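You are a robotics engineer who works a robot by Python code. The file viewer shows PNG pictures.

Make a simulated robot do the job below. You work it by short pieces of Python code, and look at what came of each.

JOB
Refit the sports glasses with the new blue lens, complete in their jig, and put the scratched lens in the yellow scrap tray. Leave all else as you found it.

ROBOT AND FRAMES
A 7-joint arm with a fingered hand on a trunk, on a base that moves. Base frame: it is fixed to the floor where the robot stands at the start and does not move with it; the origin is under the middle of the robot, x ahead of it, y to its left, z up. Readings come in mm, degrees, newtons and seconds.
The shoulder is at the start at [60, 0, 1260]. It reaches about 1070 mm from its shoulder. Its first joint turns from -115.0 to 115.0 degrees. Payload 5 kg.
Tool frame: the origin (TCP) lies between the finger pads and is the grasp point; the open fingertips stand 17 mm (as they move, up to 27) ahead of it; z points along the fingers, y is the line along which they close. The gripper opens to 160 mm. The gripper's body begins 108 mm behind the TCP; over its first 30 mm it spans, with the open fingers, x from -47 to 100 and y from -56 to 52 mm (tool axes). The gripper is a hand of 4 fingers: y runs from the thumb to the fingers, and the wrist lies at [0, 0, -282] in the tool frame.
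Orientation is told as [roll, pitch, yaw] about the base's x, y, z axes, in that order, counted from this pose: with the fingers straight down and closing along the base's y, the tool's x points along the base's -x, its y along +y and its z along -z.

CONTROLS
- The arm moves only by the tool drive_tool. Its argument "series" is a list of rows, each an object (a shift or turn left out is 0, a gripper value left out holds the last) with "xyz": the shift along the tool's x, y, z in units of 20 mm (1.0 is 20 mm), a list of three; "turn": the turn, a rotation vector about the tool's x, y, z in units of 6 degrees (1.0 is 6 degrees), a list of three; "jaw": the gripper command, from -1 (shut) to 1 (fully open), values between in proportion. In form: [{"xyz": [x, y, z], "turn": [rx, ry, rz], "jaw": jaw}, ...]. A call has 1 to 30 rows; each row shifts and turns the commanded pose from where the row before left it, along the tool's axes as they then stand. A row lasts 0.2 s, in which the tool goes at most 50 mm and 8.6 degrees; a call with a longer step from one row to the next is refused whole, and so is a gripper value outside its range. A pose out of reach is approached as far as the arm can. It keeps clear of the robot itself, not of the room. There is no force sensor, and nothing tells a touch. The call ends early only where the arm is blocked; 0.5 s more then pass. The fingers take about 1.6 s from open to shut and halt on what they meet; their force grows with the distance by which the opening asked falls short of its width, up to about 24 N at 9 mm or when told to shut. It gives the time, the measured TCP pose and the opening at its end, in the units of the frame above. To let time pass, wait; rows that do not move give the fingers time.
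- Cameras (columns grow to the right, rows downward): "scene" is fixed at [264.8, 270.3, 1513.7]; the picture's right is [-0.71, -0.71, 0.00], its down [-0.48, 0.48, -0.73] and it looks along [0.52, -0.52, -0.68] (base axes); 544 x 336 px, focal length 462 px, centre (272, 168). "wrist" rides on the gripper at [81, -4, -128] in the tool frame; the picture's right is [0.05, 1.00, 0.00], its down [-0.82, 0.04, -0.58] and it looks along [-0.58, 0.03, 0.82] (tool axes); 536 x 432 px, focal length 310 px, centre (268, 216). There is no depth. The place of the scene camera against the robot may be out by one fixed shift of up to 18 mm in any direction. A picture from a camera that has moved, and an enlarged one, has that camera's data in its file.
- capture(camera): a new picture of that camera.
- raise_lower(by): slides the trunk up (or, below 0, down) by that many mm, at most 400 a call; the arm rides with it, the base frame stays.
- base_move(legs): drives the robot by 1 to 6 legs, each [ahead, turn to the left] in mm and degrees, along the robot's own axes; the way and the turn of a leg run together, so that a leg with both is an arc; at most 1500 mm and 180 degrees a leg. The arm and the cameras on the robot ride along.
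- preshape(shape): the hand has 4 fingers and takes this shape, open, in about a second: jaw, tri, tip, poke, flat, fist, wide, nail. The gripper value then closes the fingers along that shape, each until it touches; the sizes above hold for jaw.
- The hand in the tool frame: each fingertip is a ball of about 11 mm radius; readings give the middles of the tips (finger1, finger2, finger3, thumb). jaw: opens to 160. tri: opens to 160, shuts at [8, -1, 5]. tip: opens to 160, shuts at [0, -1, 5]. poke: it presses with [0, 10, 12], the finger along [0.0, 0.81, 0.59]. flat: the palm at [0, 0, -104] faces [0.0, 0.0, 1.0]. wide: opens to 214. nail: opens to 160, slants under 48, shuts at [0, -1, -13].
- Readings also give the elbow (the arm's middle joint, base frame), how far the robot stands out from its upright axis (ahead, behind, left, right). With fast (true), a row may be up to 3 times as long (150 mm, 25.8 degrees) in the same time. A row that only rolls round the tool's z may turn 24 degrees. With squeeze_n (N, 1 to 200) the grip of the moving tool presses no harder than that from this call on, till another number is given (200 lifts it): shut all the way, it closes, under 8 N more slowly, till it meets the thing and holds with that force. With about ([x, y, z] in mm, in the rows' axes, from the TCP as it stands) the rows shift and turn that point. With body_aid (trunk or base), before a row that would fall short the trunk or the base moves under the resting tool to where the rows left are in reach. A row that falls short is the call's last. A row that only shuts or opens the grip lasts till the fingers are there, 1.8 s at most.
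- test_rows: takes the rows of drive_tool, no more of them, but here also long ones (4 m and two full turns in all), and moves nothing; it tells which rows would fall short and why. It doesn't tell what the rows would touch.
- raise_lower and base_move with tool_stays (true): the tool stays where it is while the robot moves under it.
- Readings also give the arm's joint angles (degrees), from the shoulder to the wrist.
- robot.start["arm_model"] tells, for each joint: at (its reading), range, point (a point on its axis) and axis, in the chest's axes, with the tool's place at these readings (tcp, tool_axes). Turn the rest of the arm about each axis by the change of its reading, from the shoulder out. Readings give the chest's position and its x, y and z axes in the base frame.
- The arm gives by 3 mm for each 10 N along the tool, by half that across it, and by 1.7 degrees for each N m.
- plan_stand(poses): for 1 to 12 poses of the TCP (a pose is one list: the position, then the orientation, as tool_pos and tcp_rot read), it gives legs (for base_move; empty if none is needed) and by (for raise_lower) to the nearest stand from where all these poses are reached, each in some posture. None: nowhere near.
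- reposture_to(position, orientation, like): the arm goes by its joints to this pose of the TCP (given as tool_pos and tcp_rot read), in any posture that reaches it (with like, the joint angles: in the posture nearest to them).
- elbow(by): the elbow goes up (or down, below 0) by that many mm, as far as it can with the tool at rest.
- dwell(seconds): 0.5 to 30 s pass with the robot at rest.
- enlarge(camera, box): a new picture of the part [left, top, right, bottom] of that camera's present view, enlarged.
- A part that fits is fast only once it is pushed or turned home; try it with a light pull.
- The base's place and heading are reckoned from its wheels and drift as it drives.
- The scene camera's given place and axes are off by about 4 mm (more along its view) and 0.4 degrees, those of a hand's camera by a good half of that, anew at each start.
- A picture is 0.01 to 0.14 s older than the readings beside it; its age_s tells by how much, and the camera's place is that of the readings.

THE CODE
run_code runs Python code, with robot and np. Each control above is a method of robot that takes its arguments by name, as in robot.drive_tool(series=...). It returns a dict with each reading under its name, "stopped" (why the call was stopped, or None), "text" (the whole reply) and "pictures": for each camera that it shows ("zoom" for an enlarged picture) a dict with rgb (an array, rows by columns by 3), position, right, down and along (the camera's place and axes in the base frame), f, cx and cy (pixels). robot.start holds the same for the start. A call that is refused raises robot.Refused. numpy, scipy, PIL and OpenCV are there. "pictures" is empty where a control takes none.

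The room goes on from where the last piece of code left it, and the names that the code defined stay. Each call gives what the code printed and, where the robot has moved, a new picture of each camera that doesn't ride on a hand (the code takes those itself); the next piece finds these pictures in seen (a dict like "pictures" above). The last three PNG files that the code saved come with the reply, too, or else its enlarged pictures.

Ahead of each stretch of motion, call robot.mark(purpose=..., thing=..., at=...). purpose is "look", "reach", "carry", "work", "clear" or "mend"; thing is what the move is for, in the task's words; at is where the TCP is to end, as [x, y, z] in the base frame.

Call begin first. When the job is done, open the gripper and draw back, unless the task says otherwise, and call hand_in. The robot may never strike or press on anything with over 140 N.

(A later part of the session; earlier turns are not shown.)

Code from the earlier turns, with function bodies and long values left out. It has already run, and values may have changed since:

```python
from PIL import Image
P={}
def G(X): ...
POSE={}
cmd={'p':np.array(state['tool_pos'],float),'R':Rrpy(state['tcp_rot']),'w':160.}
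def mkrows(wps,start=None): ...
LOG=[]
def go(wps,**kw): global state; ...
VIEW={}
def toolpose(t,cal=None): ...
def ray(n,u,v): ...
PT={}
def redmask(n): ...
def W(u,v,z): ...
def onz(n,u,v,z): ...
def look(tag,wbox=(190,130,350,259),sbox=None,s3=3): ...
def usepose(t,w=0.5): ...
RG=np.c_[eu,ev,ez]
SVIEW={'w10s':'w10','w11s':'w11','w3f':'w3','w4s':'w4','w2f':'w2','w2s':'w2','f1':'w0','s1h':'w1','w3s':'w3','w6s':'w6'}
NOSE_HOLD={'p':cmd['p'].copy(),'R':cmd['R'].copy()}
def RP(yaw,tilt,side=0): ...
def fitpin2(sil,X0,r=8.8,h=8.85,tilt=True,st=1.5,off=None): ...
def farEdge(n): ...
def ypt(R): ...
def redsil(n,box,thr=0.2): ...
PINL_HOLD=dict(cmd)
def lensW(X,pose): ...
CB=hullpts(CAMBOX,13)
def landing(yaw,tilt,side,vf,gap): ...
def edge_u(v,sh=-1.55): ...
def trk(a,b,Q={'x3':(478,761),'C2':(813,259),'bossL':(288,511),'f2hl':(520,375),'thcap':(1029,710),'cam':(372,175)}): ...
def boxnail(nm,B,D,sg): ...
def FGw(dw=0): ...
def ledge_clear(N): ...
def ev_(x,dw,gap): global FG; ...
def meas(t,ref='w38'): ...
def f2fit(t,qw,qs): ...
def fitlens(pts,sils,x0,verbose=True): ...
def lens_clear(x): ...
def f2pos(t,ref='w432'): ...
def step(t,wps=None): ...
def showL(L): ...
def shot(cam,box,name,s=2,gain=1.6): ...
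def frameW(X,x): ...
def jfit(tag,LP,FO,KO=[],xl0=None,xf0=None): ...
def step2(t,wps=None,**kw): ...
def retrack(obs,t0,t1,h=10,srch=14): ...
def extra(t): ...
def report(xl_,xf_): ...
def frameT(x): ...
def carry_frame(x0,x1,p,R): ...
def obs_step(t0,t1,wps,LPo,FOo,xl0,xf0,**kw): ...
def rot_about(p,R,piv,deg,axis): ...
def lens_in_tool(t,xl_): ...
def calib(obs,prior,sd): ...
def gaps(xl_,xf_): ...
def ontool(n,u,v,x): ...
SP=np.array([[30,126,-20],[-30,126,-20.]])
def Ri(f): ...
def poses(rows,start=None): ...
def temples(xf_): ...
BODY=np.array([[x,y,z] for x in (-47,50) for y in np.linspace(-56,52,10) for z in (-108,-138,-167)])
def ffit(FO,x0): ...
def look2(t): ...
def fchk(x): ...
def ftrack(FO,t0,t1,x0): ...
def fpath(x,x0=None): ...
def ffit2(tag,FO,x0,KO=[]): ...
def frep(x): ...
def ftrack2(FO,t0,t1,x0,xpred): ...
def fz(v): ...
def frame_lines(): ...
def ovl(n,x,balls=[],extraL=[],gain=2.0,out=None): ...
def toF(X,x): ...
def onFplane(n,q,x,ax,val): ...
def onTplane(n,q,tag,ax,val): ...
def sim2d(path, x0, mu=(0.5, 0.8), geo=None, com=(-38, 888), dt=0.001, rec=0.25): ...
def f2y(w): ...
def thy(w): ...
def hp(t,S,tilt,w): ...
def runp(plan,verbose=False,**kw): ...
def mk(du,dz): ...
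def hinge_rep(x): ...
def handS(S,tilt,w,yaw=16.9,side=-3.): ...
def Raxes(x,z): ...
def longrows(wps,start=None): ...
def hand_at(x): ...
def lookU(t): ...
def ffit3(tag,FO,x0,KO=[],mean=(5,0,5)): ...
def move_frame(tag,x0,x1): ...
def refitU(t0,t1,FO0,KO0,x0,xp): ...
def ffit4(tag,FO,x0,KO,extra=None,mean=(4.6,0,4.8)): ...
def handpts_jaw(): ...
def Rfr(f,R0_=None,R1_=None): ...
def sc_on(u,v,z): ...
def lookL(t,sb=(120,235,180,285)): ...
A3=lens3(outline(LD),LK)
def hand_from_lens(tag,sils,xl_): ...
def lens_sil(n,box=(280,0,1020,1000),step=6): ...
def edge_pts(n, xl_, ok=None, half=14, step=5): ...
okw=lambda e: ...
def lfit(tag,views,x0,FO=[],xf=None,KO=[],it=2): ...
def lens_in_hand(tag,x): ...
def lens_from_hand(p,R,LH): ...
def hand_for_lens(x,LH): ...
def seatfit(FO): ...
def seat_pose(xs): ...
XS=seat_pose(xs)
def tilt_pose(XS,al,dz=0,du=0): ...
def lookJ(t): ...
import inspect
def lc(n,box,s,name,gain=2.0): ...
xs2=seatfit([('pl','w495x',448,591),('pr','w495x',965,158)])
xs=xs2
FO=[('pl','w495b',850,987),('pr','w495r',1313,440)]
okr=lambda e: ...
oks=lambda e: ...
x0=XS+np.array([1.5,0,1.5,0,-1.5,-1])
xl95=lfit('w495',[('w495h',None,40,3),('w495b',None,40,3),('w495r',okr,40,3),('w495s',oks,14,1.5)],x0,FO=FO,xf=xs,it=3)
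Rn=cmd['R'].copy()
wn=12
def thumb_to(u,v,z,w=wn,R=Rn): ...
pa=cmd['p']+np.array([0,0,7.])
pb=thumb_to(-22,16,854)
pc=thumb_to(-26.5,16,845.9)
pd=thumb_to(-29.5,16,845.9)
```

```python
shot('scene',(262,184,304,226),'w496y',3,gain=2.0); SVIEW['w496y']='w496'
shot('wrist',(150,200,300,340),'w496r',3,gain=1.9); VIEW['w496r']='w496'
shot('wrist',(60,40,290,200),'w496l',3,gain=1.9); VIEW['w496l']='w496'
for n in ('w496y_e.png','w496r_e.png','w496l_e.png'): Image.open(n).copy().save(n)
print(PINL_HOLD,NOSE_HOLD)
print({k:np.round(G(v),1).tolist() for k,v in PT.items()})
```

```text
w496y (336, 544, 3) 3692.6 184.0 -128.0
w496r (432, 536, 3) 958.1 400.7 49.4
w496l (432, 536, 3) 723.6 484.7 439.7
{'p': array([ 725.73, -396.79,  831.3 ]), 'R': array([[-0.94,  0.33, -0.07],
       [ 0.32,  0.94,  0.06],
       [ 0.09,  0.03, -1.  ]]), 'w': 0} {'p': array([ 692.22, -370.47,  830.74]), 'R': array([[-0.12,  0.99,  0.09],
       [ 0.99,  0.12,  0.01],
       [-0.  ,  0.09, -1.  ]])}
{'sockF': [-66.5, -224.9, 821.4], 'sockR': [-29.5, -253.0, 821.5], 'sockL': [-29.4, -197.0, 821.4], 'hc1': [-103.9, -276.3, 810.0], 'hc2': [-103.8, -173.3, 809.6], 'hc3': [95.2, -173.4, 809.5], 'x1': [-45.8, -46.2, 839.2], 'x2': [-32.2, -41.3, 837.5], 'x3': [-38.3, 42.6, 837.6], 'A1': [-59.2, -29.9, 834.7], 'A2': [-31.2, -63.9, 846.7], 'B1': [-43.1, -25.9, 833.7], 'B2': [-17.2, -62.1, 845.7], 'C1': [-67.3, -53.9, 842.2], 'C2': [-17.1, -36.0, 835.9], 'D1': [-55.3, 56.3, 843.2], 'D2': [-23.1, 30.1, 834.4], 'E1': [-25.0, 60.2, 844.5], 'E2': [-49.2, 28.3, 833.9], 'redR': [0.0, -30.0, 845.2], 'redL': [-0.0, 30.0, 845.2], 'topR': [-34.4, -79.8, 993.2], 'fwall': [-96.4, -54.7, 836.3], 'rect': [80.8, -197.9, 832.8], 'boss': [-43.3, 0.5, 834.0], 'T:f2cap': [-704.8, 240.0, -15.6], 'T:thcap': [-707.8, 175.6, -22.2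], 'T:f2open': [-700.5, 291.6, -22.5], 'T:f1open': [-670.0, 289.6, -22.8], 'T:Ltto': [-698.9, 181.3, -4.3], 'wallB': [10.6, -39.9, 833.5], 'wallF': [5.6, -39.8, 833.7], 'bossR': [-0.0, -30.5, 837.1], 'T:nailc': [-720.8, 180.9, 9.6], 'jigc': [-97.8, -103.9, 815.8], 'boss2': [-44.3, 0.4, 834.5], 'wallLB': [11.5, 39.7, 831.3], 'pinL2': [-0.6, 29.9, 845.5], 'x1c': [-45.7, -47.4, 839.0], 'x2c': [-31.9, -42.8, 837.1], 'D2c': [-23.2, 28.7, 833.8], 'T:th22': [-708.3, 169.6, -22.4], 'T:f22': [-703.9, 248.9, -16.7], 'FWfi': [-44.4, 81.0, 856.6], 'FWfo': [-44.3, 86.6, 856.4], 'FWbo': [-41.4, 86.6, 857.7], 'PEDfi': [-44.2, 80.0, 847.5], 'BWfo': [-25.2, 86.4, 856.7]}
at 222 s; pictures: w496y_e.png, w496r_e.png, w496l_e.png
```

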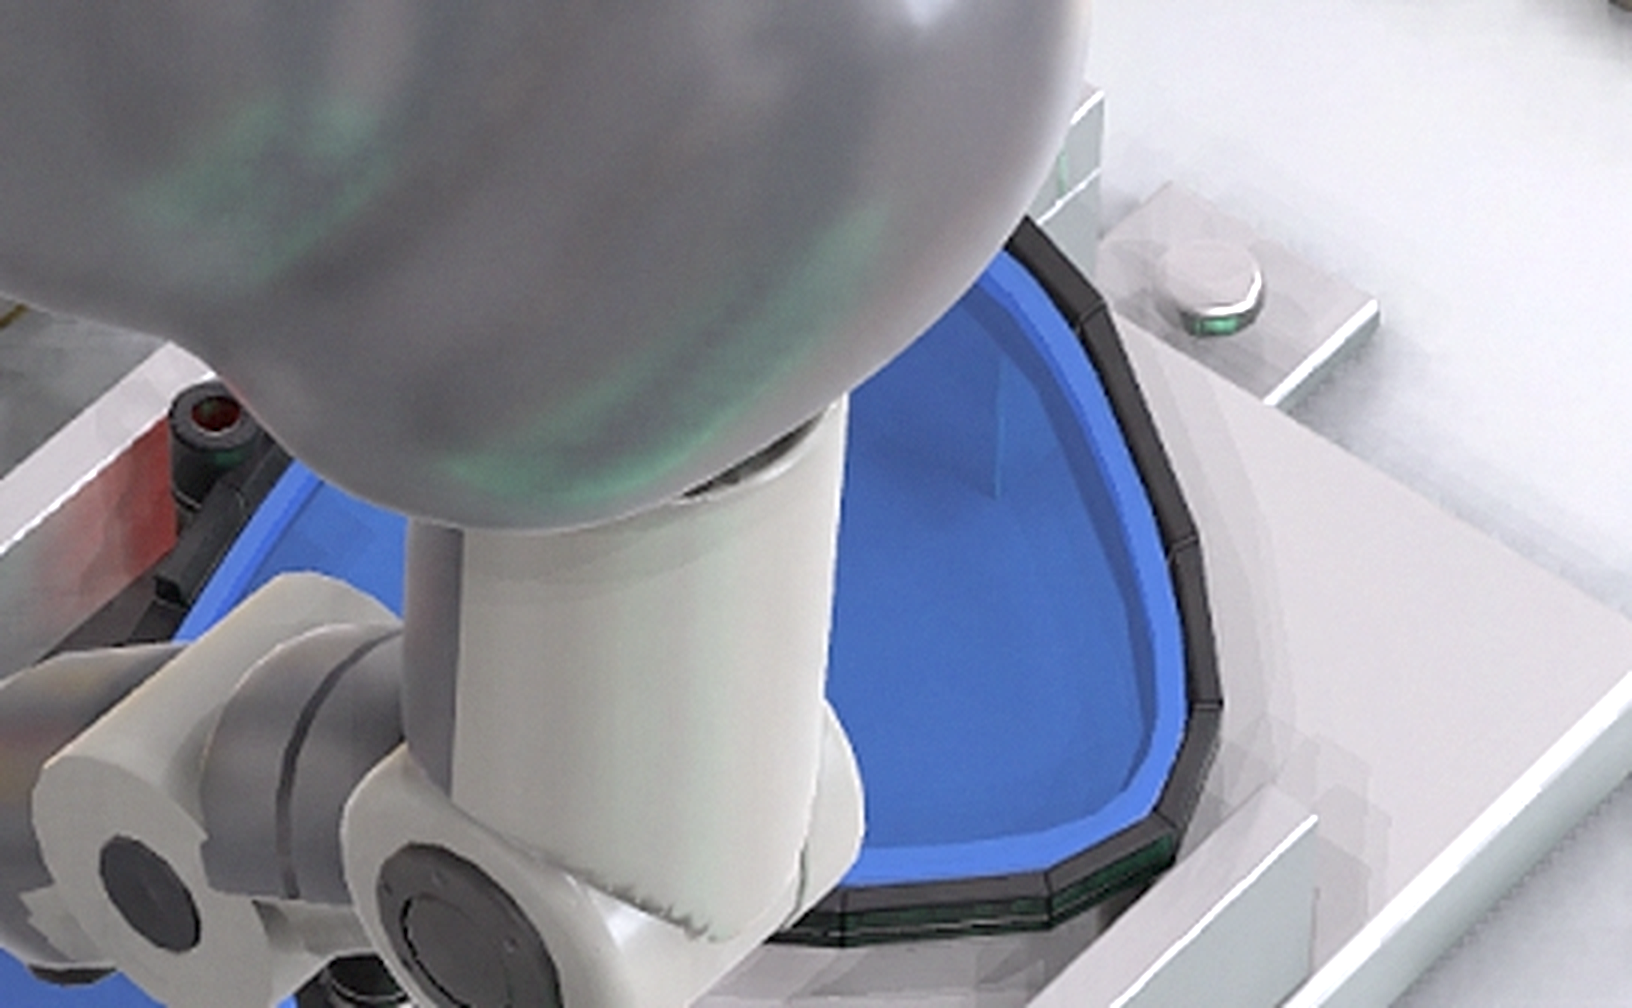

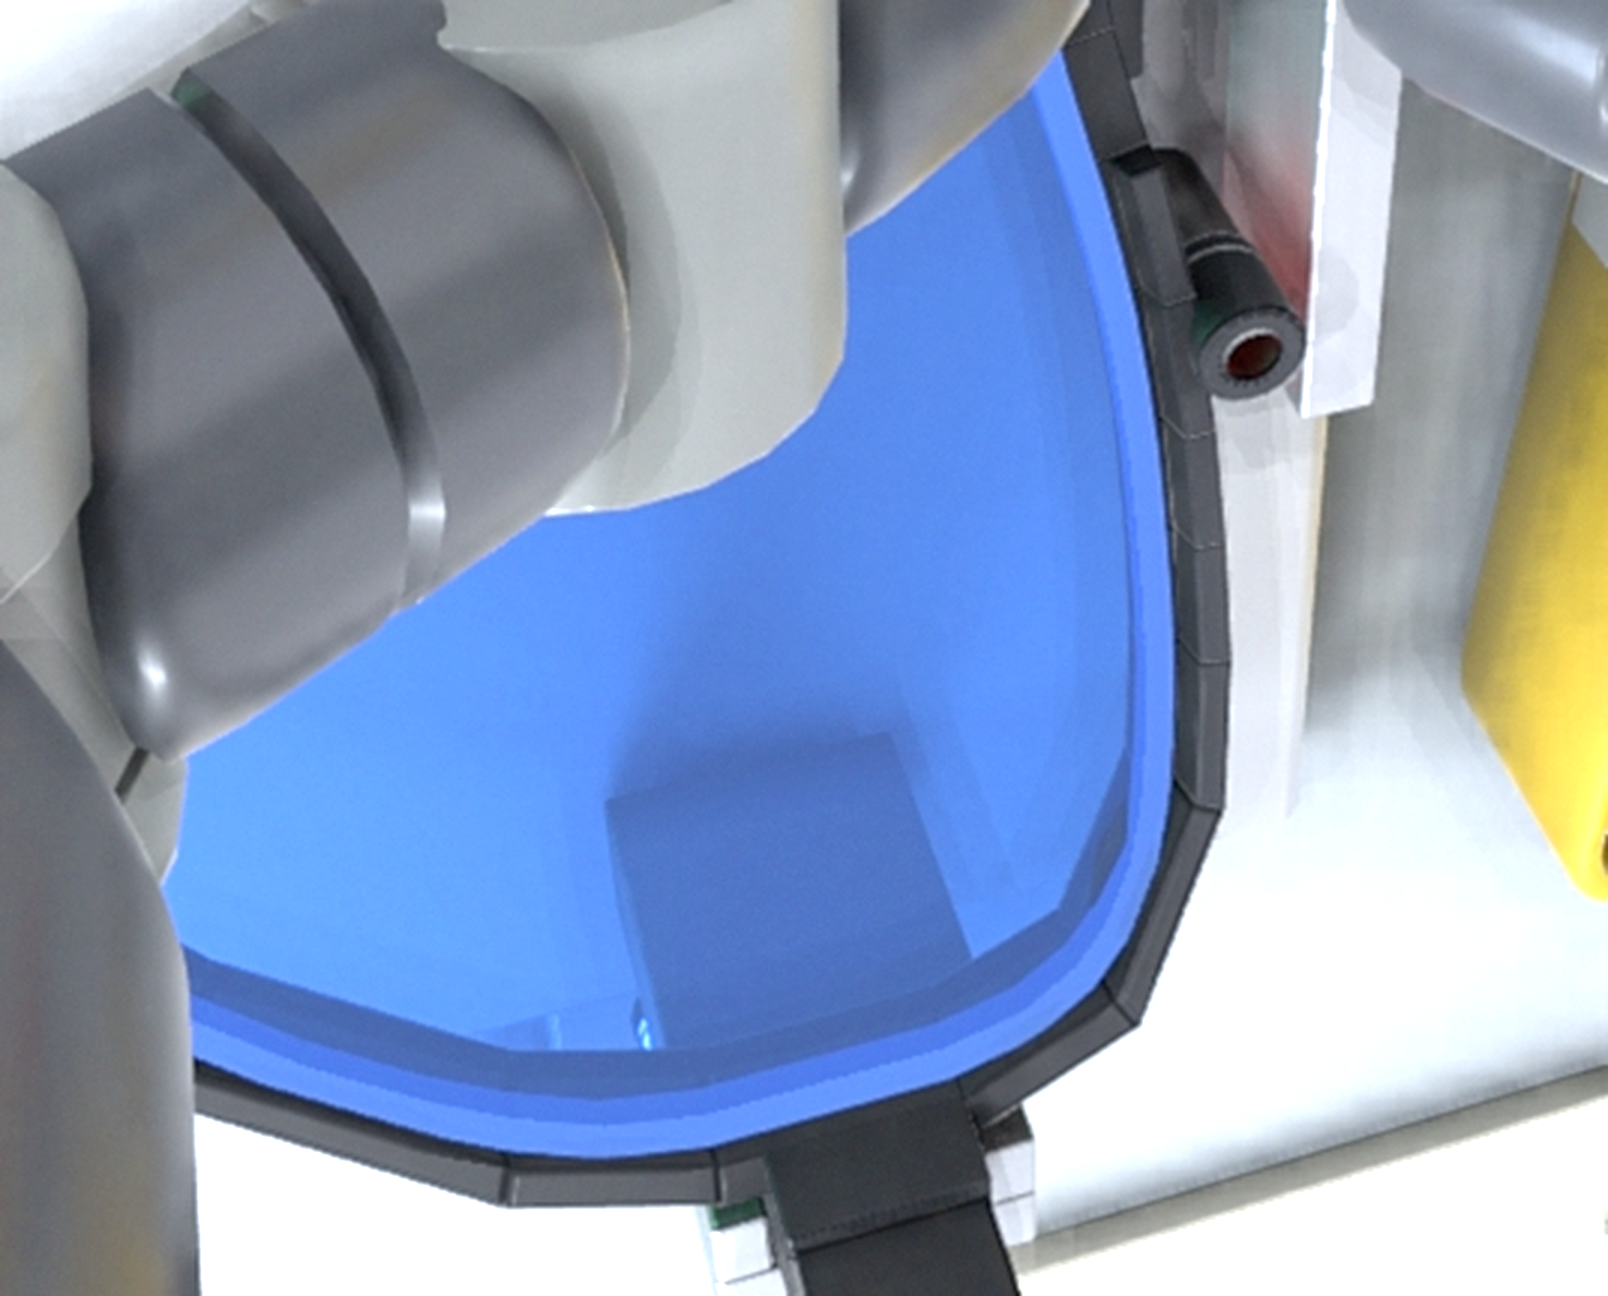

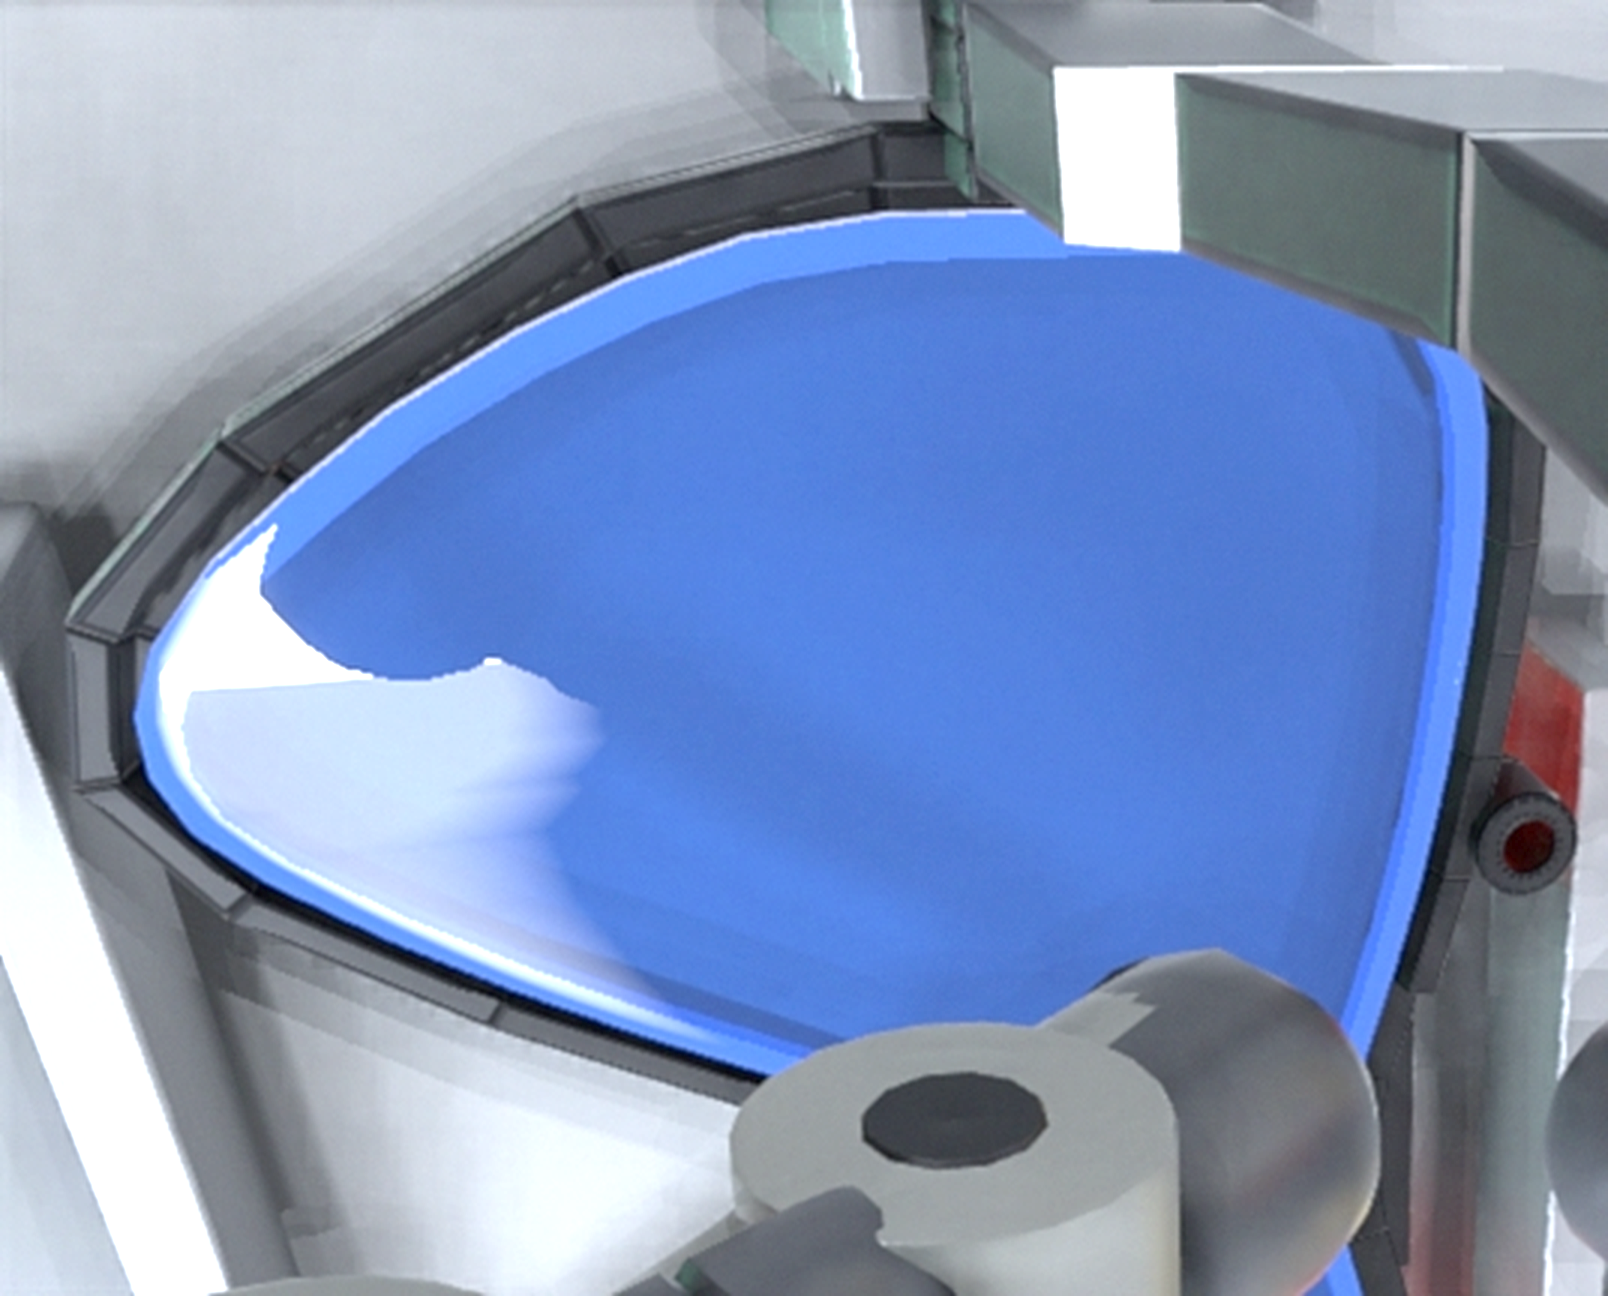

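```python
for t,p,R,tp,tr,w in LOG:
    if t<125: print(t,G(p),ypt(R),'w',w,'err',np.round(RG.T@(np.array(tp)-p),1))
print(type(BODY),np.shape(BODY),type(SP),np.shape(SP),np.shape(CB))
print([k for k in POSE][:90])
```

```text
5.1 [ -48.55    4.17 1005.  ] [ 0.5 10.   0. ] w 40.5 err [-0.3  1.1  0.1]
8.9 [-41.37   1.93 890.  ] [1.5 5.  0. ] w 41.1 err [-0.8 -0.9 -0.6]
11.0 [-39.6    1.18 843.7 ] [1.5 5.  0. ] w 30.3 err [-0.5 -0.6 -0.3]
14.2 [-39.6    1.18 858.  ] [1.5 5.  0. ] w 9.5 err [ 1.3 -0.  -0.4]
16.3 [-39.6    0.99 842.4 ] [1.5 5.  0. ] w 28.5 err [0.9 0.6 0.6]
18.6 [-39.6    0.99 844.6 ] [1.5 5.  0. ] w 16.0 err [-0.3 -0.3 -1.1]
19.1 [-39.6    0.99 846.8 ] [1.5 5.  0. ] w 16.0 err [ 0.7 -0.4 -1.9]
20.2 [-39.8    0.99 848.8 ] [1.5 5.  0. ] w 15.9 err [ 0.4 -1.7 -0.2]
21.8 [-39.8    0.99 838.  ] [1.5 5.  0. ] w 16.4 err [ 0.9 -0.2  3.4]
22.8 [-39.8    0.99 845.5 ] [1.5 5.  0. ] w 16.1 err [-0.1  0.1 -0.3]
25.3 [-40.31   0.47 839.97] [3.  7.5 0. ] w 15.4 err [-0.6 -1.1  3.3]
27.5 [-40.31   0.47 833.97] [3.  7.5 0. ] w 16.2 err [ 0.2 -1.3  5.8]
28.1 [-39.77   0.5  834.8 ] [3. 5. 0.] w 16.8 err [-0.1  0.2  6. ]
28.7 [-39.19   0.53 835.6 ] [3.  2.5 0. ] w 16.8 err [ 0.9 -0.6  6.1]
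29.9 [-39.43   0.52 846.29] [3.  3.5 0. ] w 16.0 err [-0.7 -1.1  0. ]
30.8 [-39.77   0.5  851.3 ] [3. 5. 0.] w 14.9 err [-0.4 -0.5 -1.1]
33.3 [-39.8    0.99 900.  ] [3. 5. 0.] w 13.4 err [-0.3 -1.2 -1.2]
36.8 [ -61.49 -225.16  860.34] [2. 5. 0.] w 13.5 err [-0.4 -1.1 -0.9]
37.9 [ -61.49 -223.96  839.04] [2. 5. 0.] w 13.5 err [ 0.3 -0.2 -0.1]
38.9 [ -61.19 -223.06  832.24] [2. 5. 0.] w 14.0 err [-0.1 -1.1 -0.9]
39.5 [ -61.19 -223.06  830.74] [2. 5. 0.] w 14.0 err [-0.9 -1.  -0.8]
42.3 [ -61.19 -223.06  875.74] [2. 5. 0.] w 28.5 err [-1.1 -1.3 -1.2]
45.6 [ -0.4  -29.57 888.  ] [-20.  -3.  -3.] w 32.2 err [-1.5 -0.7 -1. ]
46.8 [  0.78 -30.36 847.82] [-20.   0.  -5.] w 27.0 err [-0.1 -0.6 -1.6]
47.3 [  1.08 -29.52 846.62] [-20.   0.  -5.] w 28.8 err [-1.1  0.  -0.1]
50.2 [  0.51 -29.23 845.02] [-20.    2.5  -5. ] w 18.0 err [ 0.6 -0.3  1.6]
51.3 [ -0.1  -28.92 845.89] [-20.   5.  -5.] w 18.6 err [0.2 0.6 2.5]
52.6 [  0.15 -29.05 852.04] [-20.   4.  -5.] w 16.2 err [-1.  -0.4 -2.5]
54.3 [  0.32 -29.11 855.99] [-20.    0.5  -5. ] w 9.2 err [ 0.5 -0.7 -0.9]
57.1 [  0.44 -30.59 846.71] [-56.   1.  -5.] w 25.4 err [-0.4 -0.  -0.6]
57.5 [  0.72 -31.   844.91] [-56.   1.  -5.] w 25.6 err [-0.4 -0.1  0.7]
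60.1 [  0.72 -31.   849.21] [-56.   1.  -5.] w 14.5 err [-1.  -0.9 -0.9]
60.9 [  0.72 -31.   856.71] [-56.   1.  -5.] w 14.5 err [-0.5 -0.2  0.1]
62.0 [  0.72 -31.   891.71] [-56.   1.  -5.] w 14.4 err [-1.2  0.5  0.5]
65.2 [ -28.52 -196.99  855.57] [-56.   1.  -5.] w 14.4 err [-1.7 -1.  -0.9]
66.8 [ -28.77 -196.69  833.57] [-56.   1.  -5.] w 13.8 err [ 1.  -1.  -0.5]
67.5 [ -28.77 -196.69  830.27] [-56.   1.  -5.] w 13.7 err [-1.6 -1.  -0.4]
68.2 [ -28.77 -196.69  830.27] [-61.   1.  -5.] w 13.7 err [ 0.  -0.7 -0.9]
70.9 [ -28.77 -196.69  880.27] [-61.   1.  -5.] w 27.5 err [-0.4  1.6 -0.8]
75.8 [  0.   29.8 885. ] [58. -0.  5.] w 27.6 err [ 0.1 -0.8 -0.4]
77.2 [ -0.04  30.64 846.  ] [58.  2.  5.] w 22.9 err [-0.1  0.2  1.2]
77.7 [ -0.3   30.21 845.99] [58.  2.  5.] w 24.0 err [-0.3  0.2  0.7]
80.8 [ -0.85  29.12 844.85] [58.   6.5  5. ] w 13.0 err [-1.  -0.6  1.4]
81.8 [ -0.52  29.65 850.82] [58.  2.  5.] w 12.9 err [-1.4 -0.8 -0.2]
85.8 [ -28.99 -252.66  856.  ] [66.  2.  5.] w 12.9 err [-1.7 -1.1 -1.9]
87.0 [ -30.09 -252.21  834.  ] [66.  2.  5.] w 12.9 err [-0.5 -1.7 -0.7]
87.5 [ -30.09 -252.21  831.3 ] [66.  2.  5.] w 12.9 err [-0.3 -1.3 -1.5]
90.4 [ -30.09 -252.21  900.  ] [66.  2.  5.] w 29.1 err [-1.1 -0.  -0.5]
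93.6 [-36.5   0.4 860. ] [ 0. 10. -0.] w 33.9 err [-0.3 -0.3 -1.5]
95.4 [-41.3   0.1 839. ] [ 0. 10. -0.] w 34.8 err [-0.3 -0.5 -0.2]
96.8 [-42.14   0.1  844.53] [-0. 17.  0.] w 32.4 err [-1.8 -0.6 -0.5]
98.0 [-35.    0.3 870. ] [7.5 2.5 0. ] w 31.9 err [ 0.3  0.2 -1.3]
104.8 [-30.04   0.68 832.56] [8.2 2.2 0.5] w 30.5 err [-0.7 -1.1 -2.6]
105.8 [-30.04   1.58 823.56] [8.2 2.2 0.5] w 30.7 err [-0.5  0.4 -0.2]
106.8 [-33.24   1.58 823.56] [8.2 2.2 0.5] w 30.4 err [ 1.1 -0.5  0.2]
107.2 [-33.24   1.58 821.96] [8.2 2.2 0.5] w 29.7 err [ 1.3 -0.6  1.8]
108.1 [-33.24   1.58 824.96] [8.2 2.2 0.5] w 29.0 err [-0.2 -1.1 -0.2]
108.8 [-33.24   1.58 826.16] [8.2 2.2 0.5] w 31.0 err [-0.7 -1.2 -1.1]
109.5 [-33.24   1.58 827.46] [8.2 2.2 0.5] w 29.4 err [-1.7 -0.8 -0.3]
110.4 [-29.38   2.84 830.99] [8.  2.  0.8] w 32.7 err [ 0.1 -0.1 -1.4]
111.3 [-28.98   2.44 823.19] [8.  2.  0.8] w 33.3 err [-2.2 -0.9  0.3]
112.1 [-31.48   2.44 823.19] [8.  2.  0.8] w 32.6 err [-0.3 -1.2  0.6]
113.5 [-32.98   2.44 823.19] [8.  2.  0.8] w 27.7 err [-0.8 -1.2  0. ]
114.3 [-34.68   1.78 824.19] [ 9.  -0.  -1.2] w 31.1 err [ 0.7 -0.5  0.4]
115.2 [-36.38   1.78 824.19] [ 9.  -0.  -1.2] w 31.2 err [-0.2 -0.9 -0.2]
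115.9 [-36.38   1.78 825.39] [ 9.  -0.  -1.2] w 29.4 err [ 0.6 -1.3 -0.1]
116.5 [-38.38   1.78 825.39] [ 9.  -0.  -1.2] w 29.8 err [ 1.8 -0.6 -0.7]
117.6 [-38.08   1.78 827.39] [ 9.  -0.  -1.2] w 27.6 err [ 0.1  0.5 -0.1]
118.5 [-35.58   1.78 827.39] [ 9.  -0.  -1.2] w 28.2 err [-2.2  0.4 -1. ]
119.5 [-34.58   1.78 829.39] [ 9.  -0.  -1.2] w 29.7 err [-2.4 -0.1 -0.1]
121.0 [-39.18   1.78 826.89] [ 9.  -0.  -1.2] w 25.7 err [-0.2 -0.7  0.9]
122.5 [-35.17   2.32 827.64] [ 8.3  3.1 -1.6] w 25.6 err [-2.7 -1.  -0.7]
123.4 [-34.33   2.32 829.55] [ 8.2  5.3 -1.9] w 25.8 err [-2.4 -0.5 -0.8]
124.2 [-33.43   2.32 831.84] [ 8.1  7.9 -2.3] w 24.9 err [-2.7 -1.2  0.3]
<class 'numpy.ndarray'> (60, 3) <class 'numpy.ndarray'> (2, 3) (2197, 3)
['w2', 'w0', 'w1', 'w3', 'w4', 'w5', 'w6', 'w7', 'w8', 'w9', 'w10', 'w11', 'w12', 'w13', 'w14', 'w15', 'w16', 'w17', 'w18', 'w19', 'w20', 'w21', 'w22', 'w23', 'w24', 'w25', 'w26', 'w27', 'w28', 'w29', 'w30', 'w31', 'w32', 'w33', 'w34', 'w35', 'w36', 'w37', 'w38', 'w39', 'w400', 'w401', 'w402', 'w41', 'w42', 'w430', 'w431', 'w432', 'w440', 'w441', 'w442', 'w443', 'w444', 'w445', 'w446', 'w447', 'w448', 'w449', 'w450', 'w451', 'w452', 'w453', 'w454', 'w455', 'w456', 'w457', 'w458', 'w459', 'w460', 'w461', 'w462', 'w463', 'w464', 'w465', 'w466', 'w467', 'w468', 'w469', 'w470', 'w471', 'w472', 'w473', 'w474', 'w475', 'w476', 'w477', 'w478', 'w479', 'w480', 'w481']
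at 222 s; pictures: none, as the robot has not moved
```

```python
print(np.round(BODY,0).tolist()); print(SP); print(CB.min(0),CB.max(0))
print(np.shape(temples(xs)))
```

```text
[[-47.0, -56.0, -108.0], [-47.0, -56.0, -138.0], [-47.0, -56.0, -167.0], [-47.0, -44.0, -108.0], [-47.0, -44.0, -138.0], [-47.0, -44.0, -167.0], [-47.0, -32.0, -108.0], [-47.0, -32.0, -138.0], [-47.0, -32.0, -167.0], [-47.0, -20.0, -108.0], [-47.0, -20.0, -138.0], [-47.0, -20.0, -167.0], [-47.0, -8.0, -108.0], [-47.0, -8.0, -138.0], [-47.0, -8.0, -167.0], [-47.0, 4.0, -108.0], [-47.0, 4.0, -138.0], [-47.0, 4.0, -167.0], [-47.0, 16.0, -108.0], [-47.0, 16.0, -138.0], [-47.0, 16.0, -167.0], [-47.0, 28.0, -108.0], [-47.0, 28.0, -138.0], [-47.0, 28.0, -167.0], [-47.0, 40.0, -108.0], [-47.0, 40.0, -138.0], [-47.0, 40.0, -167.0], [-47.0, 52.0, -108.0], [-47.0, 52.0, -138.0], [-47.0, 52.0, -167.0], [50.0, -56.0, -108.0], [50.0, -56.0, -138.0], [50.0, -56.0, -167.0], [50.0, -44.0, -108.0], [50.0, -44.0, -138.0], [50.0, -44.0, -167.0], [50.0, -32.0, -108.0], [50.0, -32.0, -138.0], [50.0, -32.0, -167.0], [50.0, -20.0, -108.0], [50.0, -20.0, -138.0], [50.0, -20.0, -167.0], [50.0, -8.0, -108.0], [50.0, -8.0, -138.0], [50.0, -8.0, -167.0], [50.0, 4.0, -108.0], [50.0, 4.0, -138.0], [50.0, 4.0, -167.0], [50.0, 16.0, -108.0], [50.0, 16.0, -138.0], [50.0, 16.0, -167.0], [50.0, 28.0, -108.0], [50.0, 28.0, -138.0], [50.0, 28.0, -167.0], [50.0, 40.0, -108.0], [50.0, 40.0, -138.0], [50.0, 40.0, -167.0], [50.0, 52.0, -108.0], [50.0, 52.0, -138.0], [50.0, 52.0, -167.0]]
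[[ 30. 126. -20.]
 [-30. 126. -20.]]
[  78.2   -11.69 -158.63] [ 105.53    5.35 -130.35]
(96, 3)
at 222 s; pictures: none, as the robot has not moved
```

```python
def boxd(Q,lo,hi):
    d=np.maximum(np.maximum(np.array(lo)-Q,Q-np.array(hi)),0); return np.linalg.norm(d,axis=1)
def capd(Q,a,b,r):
    a=np.array(a,float); b=np.array(b,float); t=np.clip((Q-a)@(b-a)/((b-a)@(b-a)),0,1); return np.linalg.norm(Q-a-t[:,None]*(b-a),axis=1)-r
def handd(Qw,p,R,w=28):
    Q=(Qw-p)@R; h=w/2; D={}
    D['body']=boxd(Q,(-27,-36,-167),(30,32,-118))-20
    D['wrist']=capd(Q,(0,0,-167),(0,0,-282),45)
    D['cam']=np.minimum(boxd(Q,(76,-14,-160),(107,7,-126)),boxd(Q,(45,-14,-168),(80,7,-135)))
    ch=[(0,-h-12,0),(0,-h-26,-24),(0,-h/2-55,-60),(0,-40,-110)]; D['thumb']=np.min([capd(Q,a,b,r) for a,b,r in zip(ch,ch[1:],(13.5,16,18))],0)
    ch=[(0,h+10.5,1),(0,h+30,-20),(0,h/2+58,-55),(0,40,-110)]; D['f2']=np.min([capd(Q,a,b,r) for a,b,r in zip(ch,ch[1:],(11,13,14))],0)
    L=[]
    for x in (-30,30):
        L+=[capd(Q,(x,126,-20),(x,96,2),11),capd(Q,(x,126,-20),(x,90,-65),13),capd(Q,(x,96,2),(x,85,-60),13),capd(Q,(x,90,-62),(x,40,-110),14)]
    D['spare']=np.min(L,0)
    return {k:float(v.min()) for k,v in D.items()}
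def pathcheck(rows,start=None,w=28,verbose=True):
    TQ=temples(xs); best={}
    for i,(p,R) in enumerate(poses(rows,start)):
        for k,v in handd(TQ,p,R,w).items():
            if k not in best or v-6.5<best[k][0]: best[k]=(round(v-6.5,1),i//2)
    if verbose: print(len(rows),'rows; clearance to temples',best)
    return best
RPa=RP(-61,1,-5); hovA=W(-28.8,-196.7,868)
wps=[(W(-13,14,866),None,None,8),(W(-16,3,905),RP(-1,17,0),None,25),(W(-16,0,990),RP(-6,9,0),None,45),(W(-18,-12,1022),RP(-14,5,-1),22,40),(W(-22,-55,1030),RP(-28,3,-2),None,45),
     (W(-26,-125,1024),RP(-45,2,-4),28,45),(W(-28.5,-180,975),RP(-58,1,-5),None,45),(W(-28.8,-196.7,920),RPa,None,40),(hovA,None,None,22)]
rows,end=mkrows(wps); pathcheck(rows); print(robot.test_rows(series=rows)['text'][:600])
```

```text
20 rows; clearance to temples {'body': (9.4, 0), 'wrist': (26.3, 0), 'cam': (11.0, 1), 'thumb': (16.2, 11), 'f2': (31.7, 10), 'spare': (21.4, 0)}
every row is in reach
fingertips at the last pose, as now bent (base frame): [[817.0, -427.0, 881.0], [730.0, -355.0, 861.0], [765.0, -458.0, 883.0], [711.0, -327.0, 862.0]]
at 222 s; pictures: scene
```

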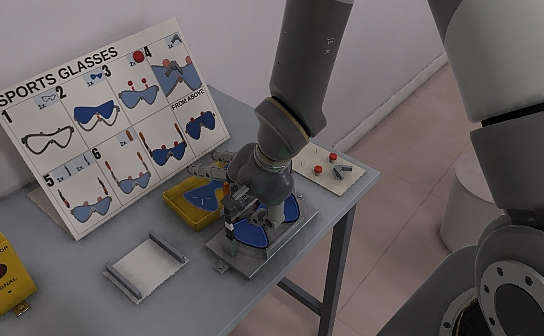

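```python
hovA=W(-28.8,-196.7,852)
wps=[(W(-13,14,866),None,None,8),(W(-16,3,905),RP(-1,17,0),None,25),(W(-16,0,995),RP(-6,9,0),None,45),(W(-18,-12,1027),RP(-14,5,-1),22,40),(W(-22,-55,1036),RP(-28,3,-2),None,45),
     (W(-26,-125,1028),RP(-45,2,-4),29,45),(W(-28.5,-180,975),RP(-58,1,-5),None,45),(W(-28.8,-196.7,900),RPa,None,40),(hovA,None,None,17)]
rows,end=mkrows(wps); pathcheck(rows)
robot.mark(purpose='reach',thing='red pin',at=[float(a) for a in W(-28.8,-196.7,830.3)])
go(wps,squeeze_n=11)
def lookH(t,sb=(300,140,352,184)):
    look(t,wbox=(190,130,350,259)); usepose(t)
    shot('scene',sb,t+'s',3,gain=1.5); SVIEW[t+'s']=t
    shot('scene',(222,175,322,255),t+'j',3,gain=1.9); SVIEW[t+'j']=t
    for n in (t+'a.png',t+'s_e.png',t+'j_e.png'): Image.open(n).copy().save(n)
lookH('w500')
```

```text
21 rows; clearance to temples {'body': (9.4, 0), 'wrist': (26.3, 0), 'cam': (11.0, 1), 'thumb': (20.6, 12), 'f2': (35.9, 11), 'spare': (21.4, 0)}
t 226.9 stopped None pos [ 721.  -342.2  850.7] rot [0.9, -5.1, -145.8] w 28.4 | err [-1.18, -0.82, -1.3] [0.03, 0.14, 0.19]
  tips [[29.3, 125.2, -15.7], [0.3, 24.8, 6.0], [-29.7, 121.7, -11.8], [-0.4, -27.5, 3.2]] 
  q [33.9, 57.4, 1.6, 88.5, -21.8, 41.6, 21.3] chest [172.6, -0.3, 1259.7]
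w500a (432, 536, 3) 1039.8 261.3 288.0
w500s (336, 544, 3) 3524.8 -140.4 213.8
w500j (336, 544, 3) 1938.6 272.0 -29.4
at 227 s; pictures: scene, w500a.png, w500s_e.png, w500j_e.png
```

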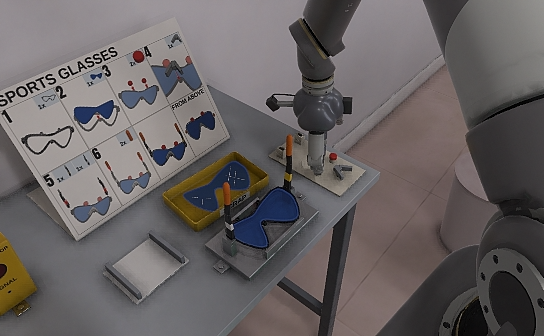

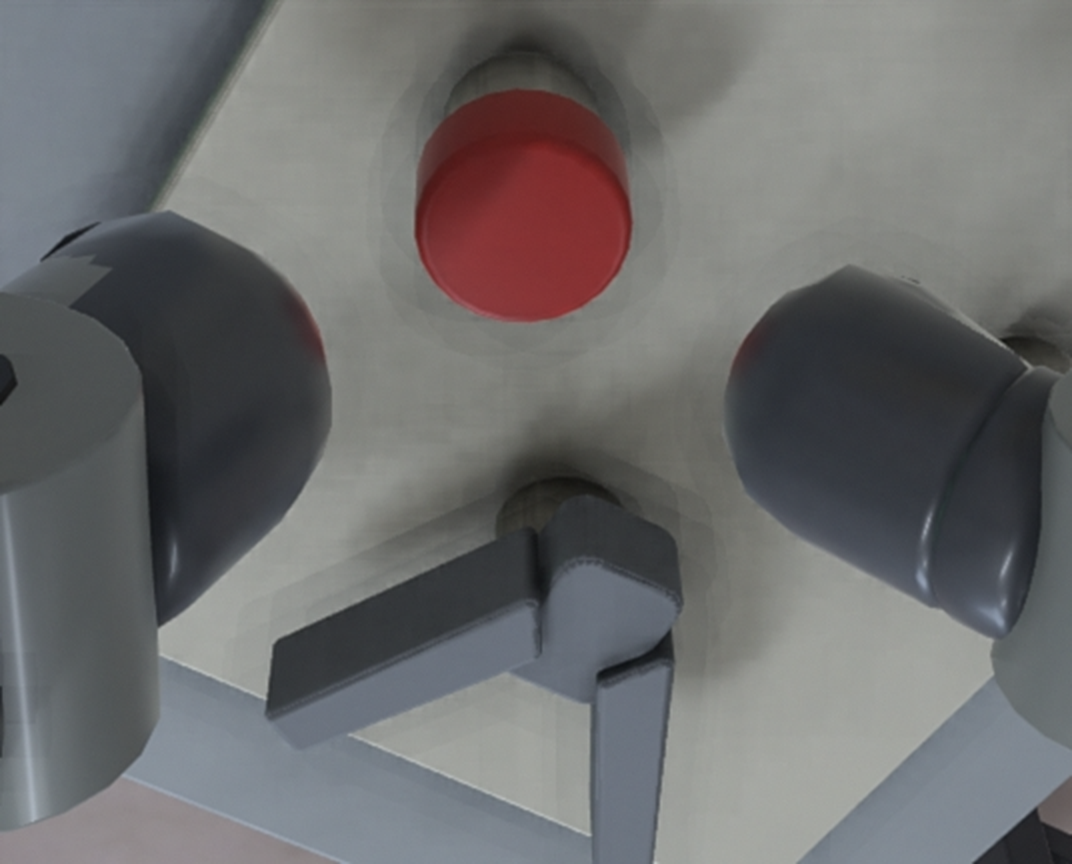

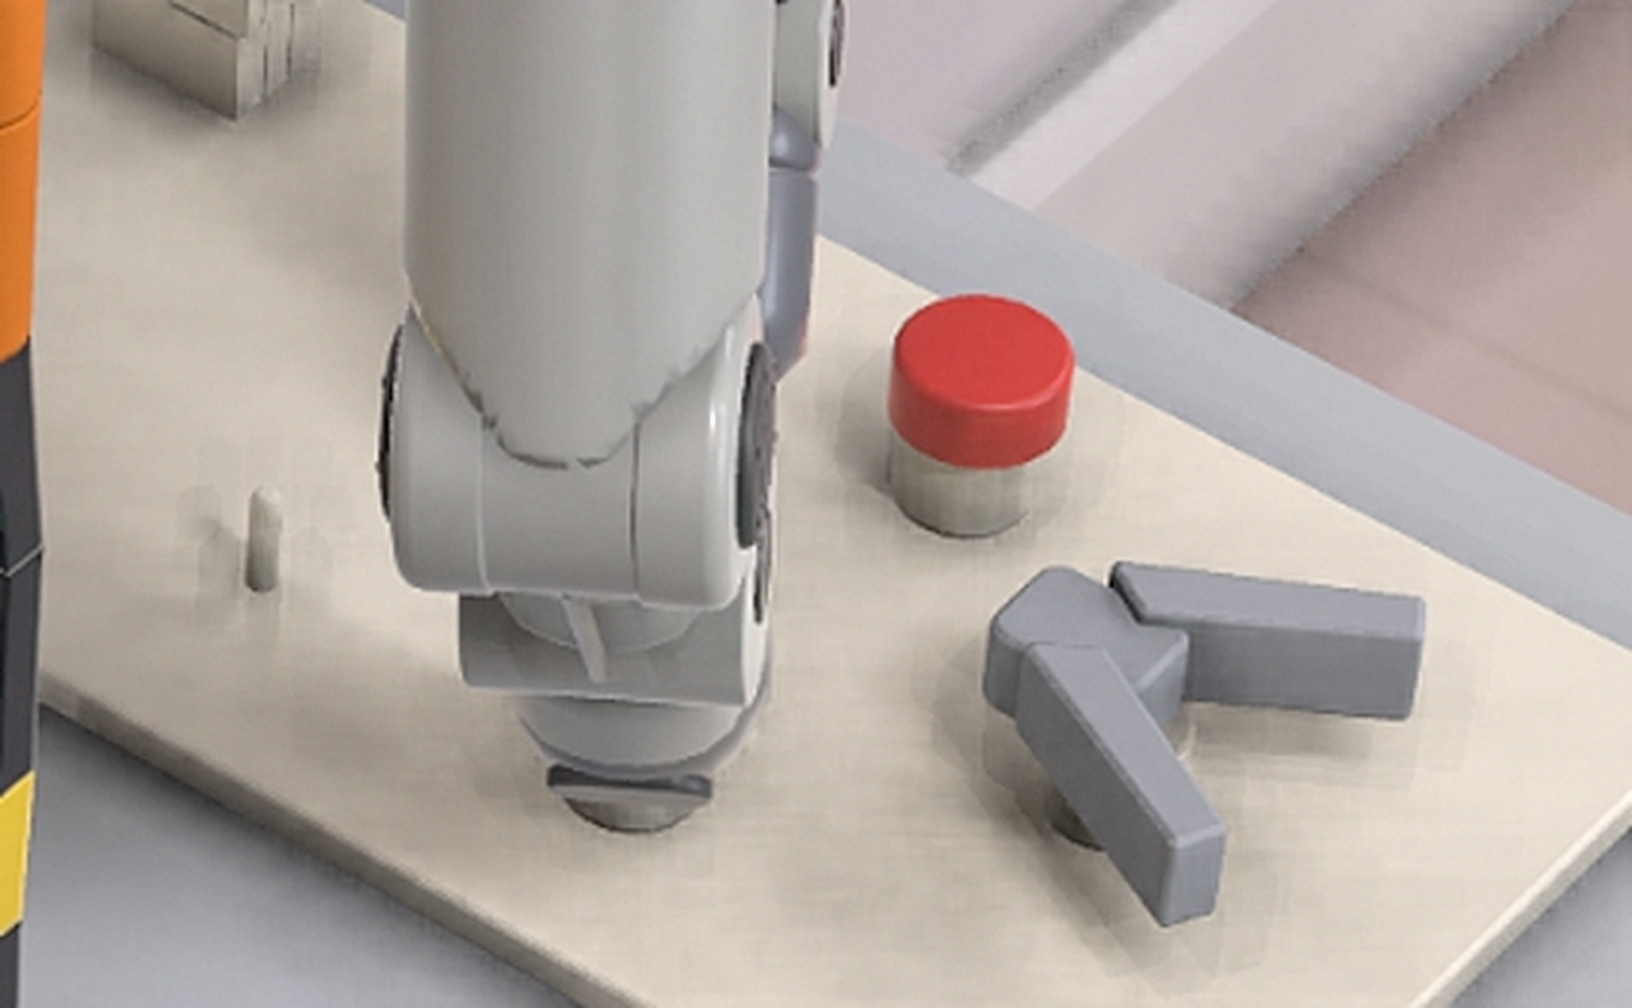

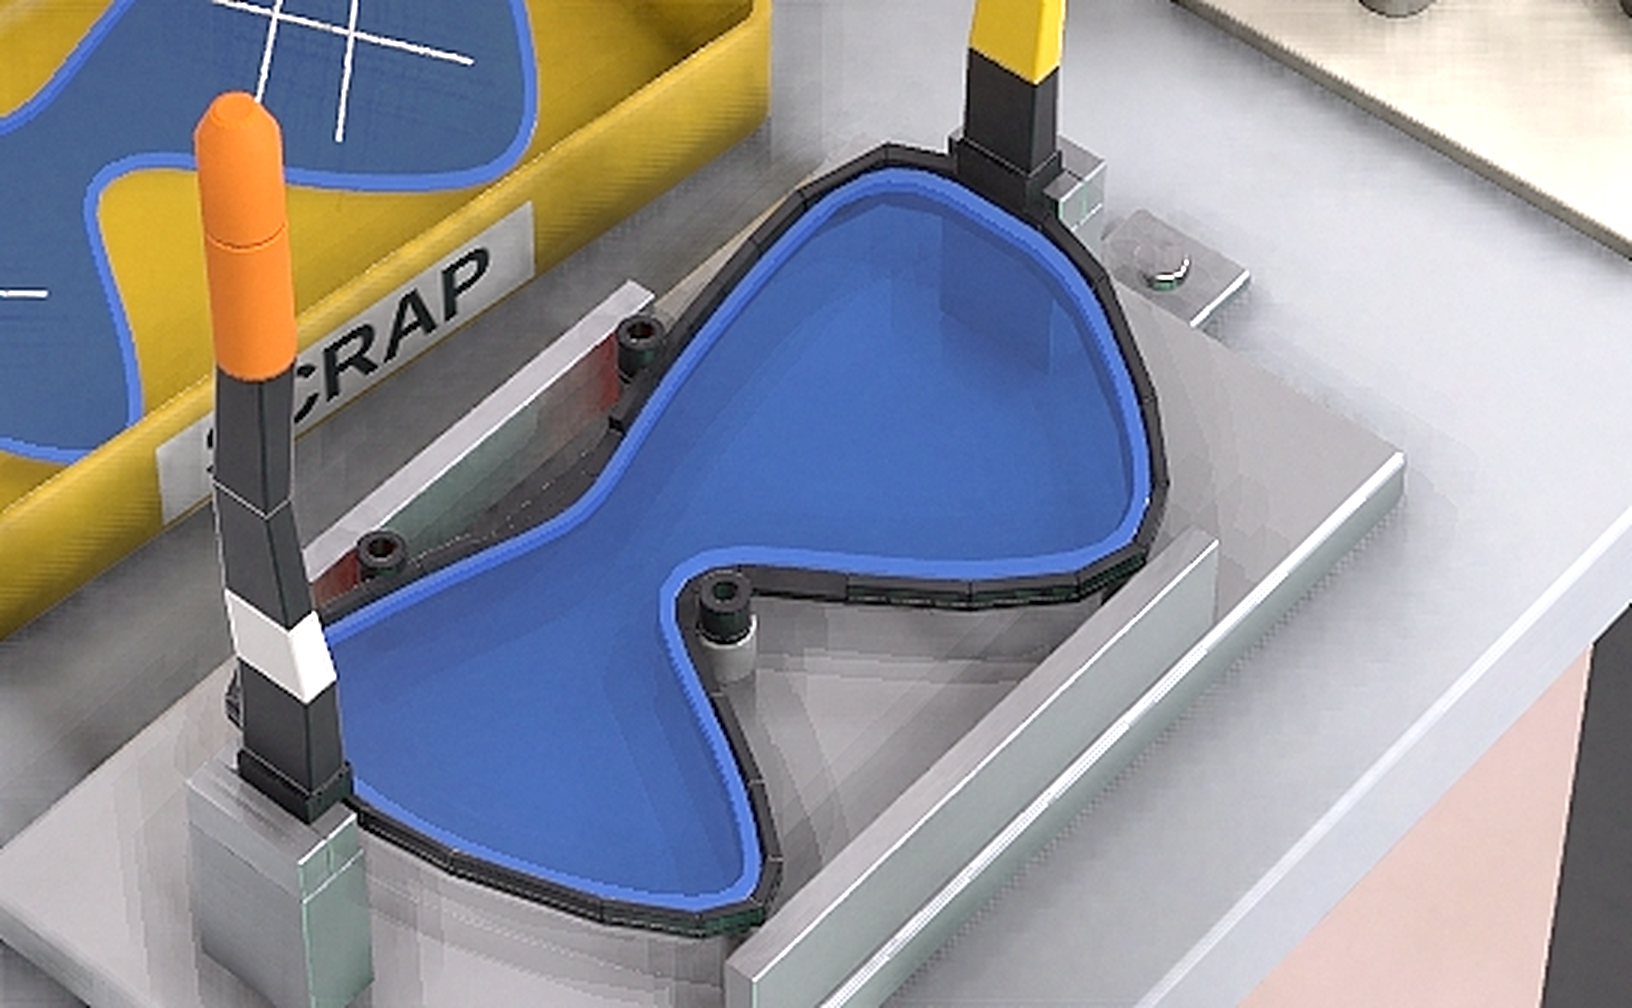

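```python
c=redsil('w500a',(380,60,680,350)); x=fitpin2({'w500a':c[::4]},W(-29.4,-197,830.5),st=1.0)
p,R=toolpose('w500'); print('pin top in tool',R.T@(x[:3]-p),'hand',G(p))
print('shifted by descent', R.T@(x[:3]-(p+np.array([0,0,-21.7]))))
c=redsil('w500s',(860,270,1100,490)); o,d=ray('w500s',983,350); print(G(onz('w500s',983,350,830.3)))
# earlier in-hand pin views
print([k for k in P if k.startswith('w2') and len(k)<=5][:60])
for t in POSE:
    if t[1:].isdigit() and 10<int(t[1:])<42: print(t,G(POSE[t].get('c0',POSE[t]['cmdp'])),POSE[t]['tips'][1],POSE[t]['tips'][3])
```

```text
top [ -30.2  -198.37  824.3 ] rot [-3.92  2.36] off [0. 0.] rms 4.610268470446634 sd [0.2  0.14 0.27 1.33 1.95]
pin top in tool [ 1.07  0.33 27.07] hand [ -29.42 -197.05  851.35]
shifted by descent [-0.84  0.69  5.46]
[ -30.31 -252.39  830.3 ]
['w2', 'w2z', 'w2s', 'w2a', 'w2b', 'w2f', 'w2c', 'w20', 'w20a', 'w20s', 'w21', 'w21a', 'w21s', 'w22', 'w22a', 'w22s', 'w23', 'w23a', 'w23s', 'w24', 'w24a', 'w25', 'w25a', 'w26', 'w26a', 'w27', 'w27a', 'w28', 'w28a', 'w28s', 'w29', 'w29a', 'w29s']
w11 [ -61.49 -225.16  860.34] [-0.2, 13.5, 5.3] [0.5, -18.0, 3.2]
w12 [ -61.49 -223.96  839.04] [-0.2, 13.5, 5.3] [0.5, -18.0, 3.2]
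w13 [ -61.19 -223.06  832.24] [0.0, 12.4, 4.6] [-0.1, -18.3, 2.7]
w14 [ -61.19 -223.06  875.74] [0.5, 23.7, 6.1] [-0.2, -26.0, 3.5]
w15 [ -0.4  -29.57 888.  ] [0.5, 26.1, 6.4] [0.5, -27.6, 4.2]
w16 [  0.78 -30.36 847.82] [-0.2, 23.7, 6.4] [0.4, -28.0, 5.6]
w17 [  0.15 -29.05 852.04] [0.0, 13.7, 5.2] [-0.3, -18.8, 3.3]
w18 [  0.44 -30.59 846.71] [-1.0, 22.4, 5.6] [-0.3, -25.5, 4.1]
w19 [  0.72 -31.   891.71] [0.8, 15.9, 6.1] [0.1, -19.9, 4.0]
w20 [ -28.52 -196.99  855.57] [0.8, 15.9, 6.1] [0.2, -19.5, 3.0]
w21 [ -28.77 -196.69  880.27] [0.0, 24.6, 6.1] [-0.2, -25.9, 3.5]
w22 [  0.   29.8 885. ] [0.0, 24.6, 6.1] [-0.2, -25.9, 3.5]
w23 [ -0.04  30.64 846.  ] [0.1, 23.2, 6.9] [0.0, -25.3, 4.0]
w24 [ -0.04  30.64 846.  ] [0.1, 23.2, 6.9] [0.0, -25.3, 4.0]
w25 [ -0.3   30.21 845.99] [0.2, 16.2, 5.7] [-0.8, -17.8, 3.1]
w26 [ -0.85  29.12 844.85] [0.2, 16.2, 5.7] [-0.8, -17.8, 3.1]
w27 [ -0.52  29.65 850.82] [0.2, 16.2, 5.7] [-0.8, -17.8, 3.1]
w28 [ -28.99 -252.66  856.  ] [0.2, 16.2, 5.7] [-0.8, -17.8, 3.1]
w29 [ -30.09 -252.21  834.  ] [0.2, 16.2, 5.7] [-0.8, -17.8, 3.1]
w30 [ -30.09 -252.21  900.  ] [-0.1, 25.3, 6.1] [0.2, -26.7, 3.5]
w31 [-36.5   0.4 860. ] [-0.2, 27.2, 5.5] [-0.1, -29.3, 4.0]
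w32 [-41.3   0.1 839. ] [0.2, 28.0, 5.1] [-0.1, -29.3, 4.0]
w33 [-42.14   0.1  844.53] [0.0, 25.7, 6.4] [-0.1, -29.3, 4.0]
w34 [-35.    0.3 870. ] [0.3, 30.5, -12.2] [-0.4, -33.3, -12.9]
w35 [-35.    0.3 870. ] [0.3, 30.5, -12.2] [-0.4, -33.3, -12.9]
w36 [-30.04   0.68 832.56] [0.4, 25.3, -11.2] [0.7, -28.2, -14.2]
w37 [-30.04   1.58 823.56] [-0.5, 24.9, -11.4] [0.7, -28.2, -14.2]
w38 [-33.24   1.58 823.56] [-0.5, 25.8, -12.4] [0.4, -26.6, -13.3]
w39 [-33.24   1.58 821.96] [0.0, 24.9, -12.2] [0.4, -26.6, -13.3]
w41 [-29.38   2.84 830.99] [-0.1, 27.6, -11.1] [0.0, -30.1, -14.5]
at 227 s; pictures: none, as the robot has not moved
```

```python
sc=redmask('w500a'); print(np.round(sc[40:165:5,262],2))
for thr in (0.12,0.15):
    c=redsil('w500a',(380,60,680,350),thr); print(c.min(0),c.max(0)); x=fitpin2({'w500a':c[::4]},W(-29.4,-197,830.5),st=1.0)
    print('pin top in tool after descent', R.T@(x[:3]-(p+np.array([0,0,-21.7]))))
print(G(onz('w500a',524,230,830.3)))
Image.open('w19a.png').copy().save('t1.png'); Image.open('w28a.png').copy().save('t2.png')
print(farEdge('w19a'),farEdge('w20a'),farEdge('w28a'))
```

```text
[0.01 0.17 0.27 0.28 0.29 0.32 0.36 0.33 0.31 0.31 0.31 0.32 0.31 0.31 0.31 0.31 0.31 0.32 0.3  0.3  0.3  0.3  0.3  0.29 0.16]
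[415.5  89.5] [631.5 321.5]
top [ -28.73 -197.45  827.61] rot [-0.95  0.96] off [0. 0.] rms 1.2562916648811122 sd [0.1  0.08 0.19 0.66 0.84]
pin top in tool after descent [0.59 0.65 2.01]
[416.5  90.5] [631.5 321.5]
top [ -29.24 -197.8   826.51] rot [-1.28  1.21] off [0. 0.] rms 2.295480759072593 sd [0.11 0.09 0.21 0.79 1.01]
pin top in tool after descent [0.08 0.69 3.15]
[ -27.01 -196.38  830.3 ]
356.16 356.63 255.43
at 227 s; pictures: t1.png, t2.png
```

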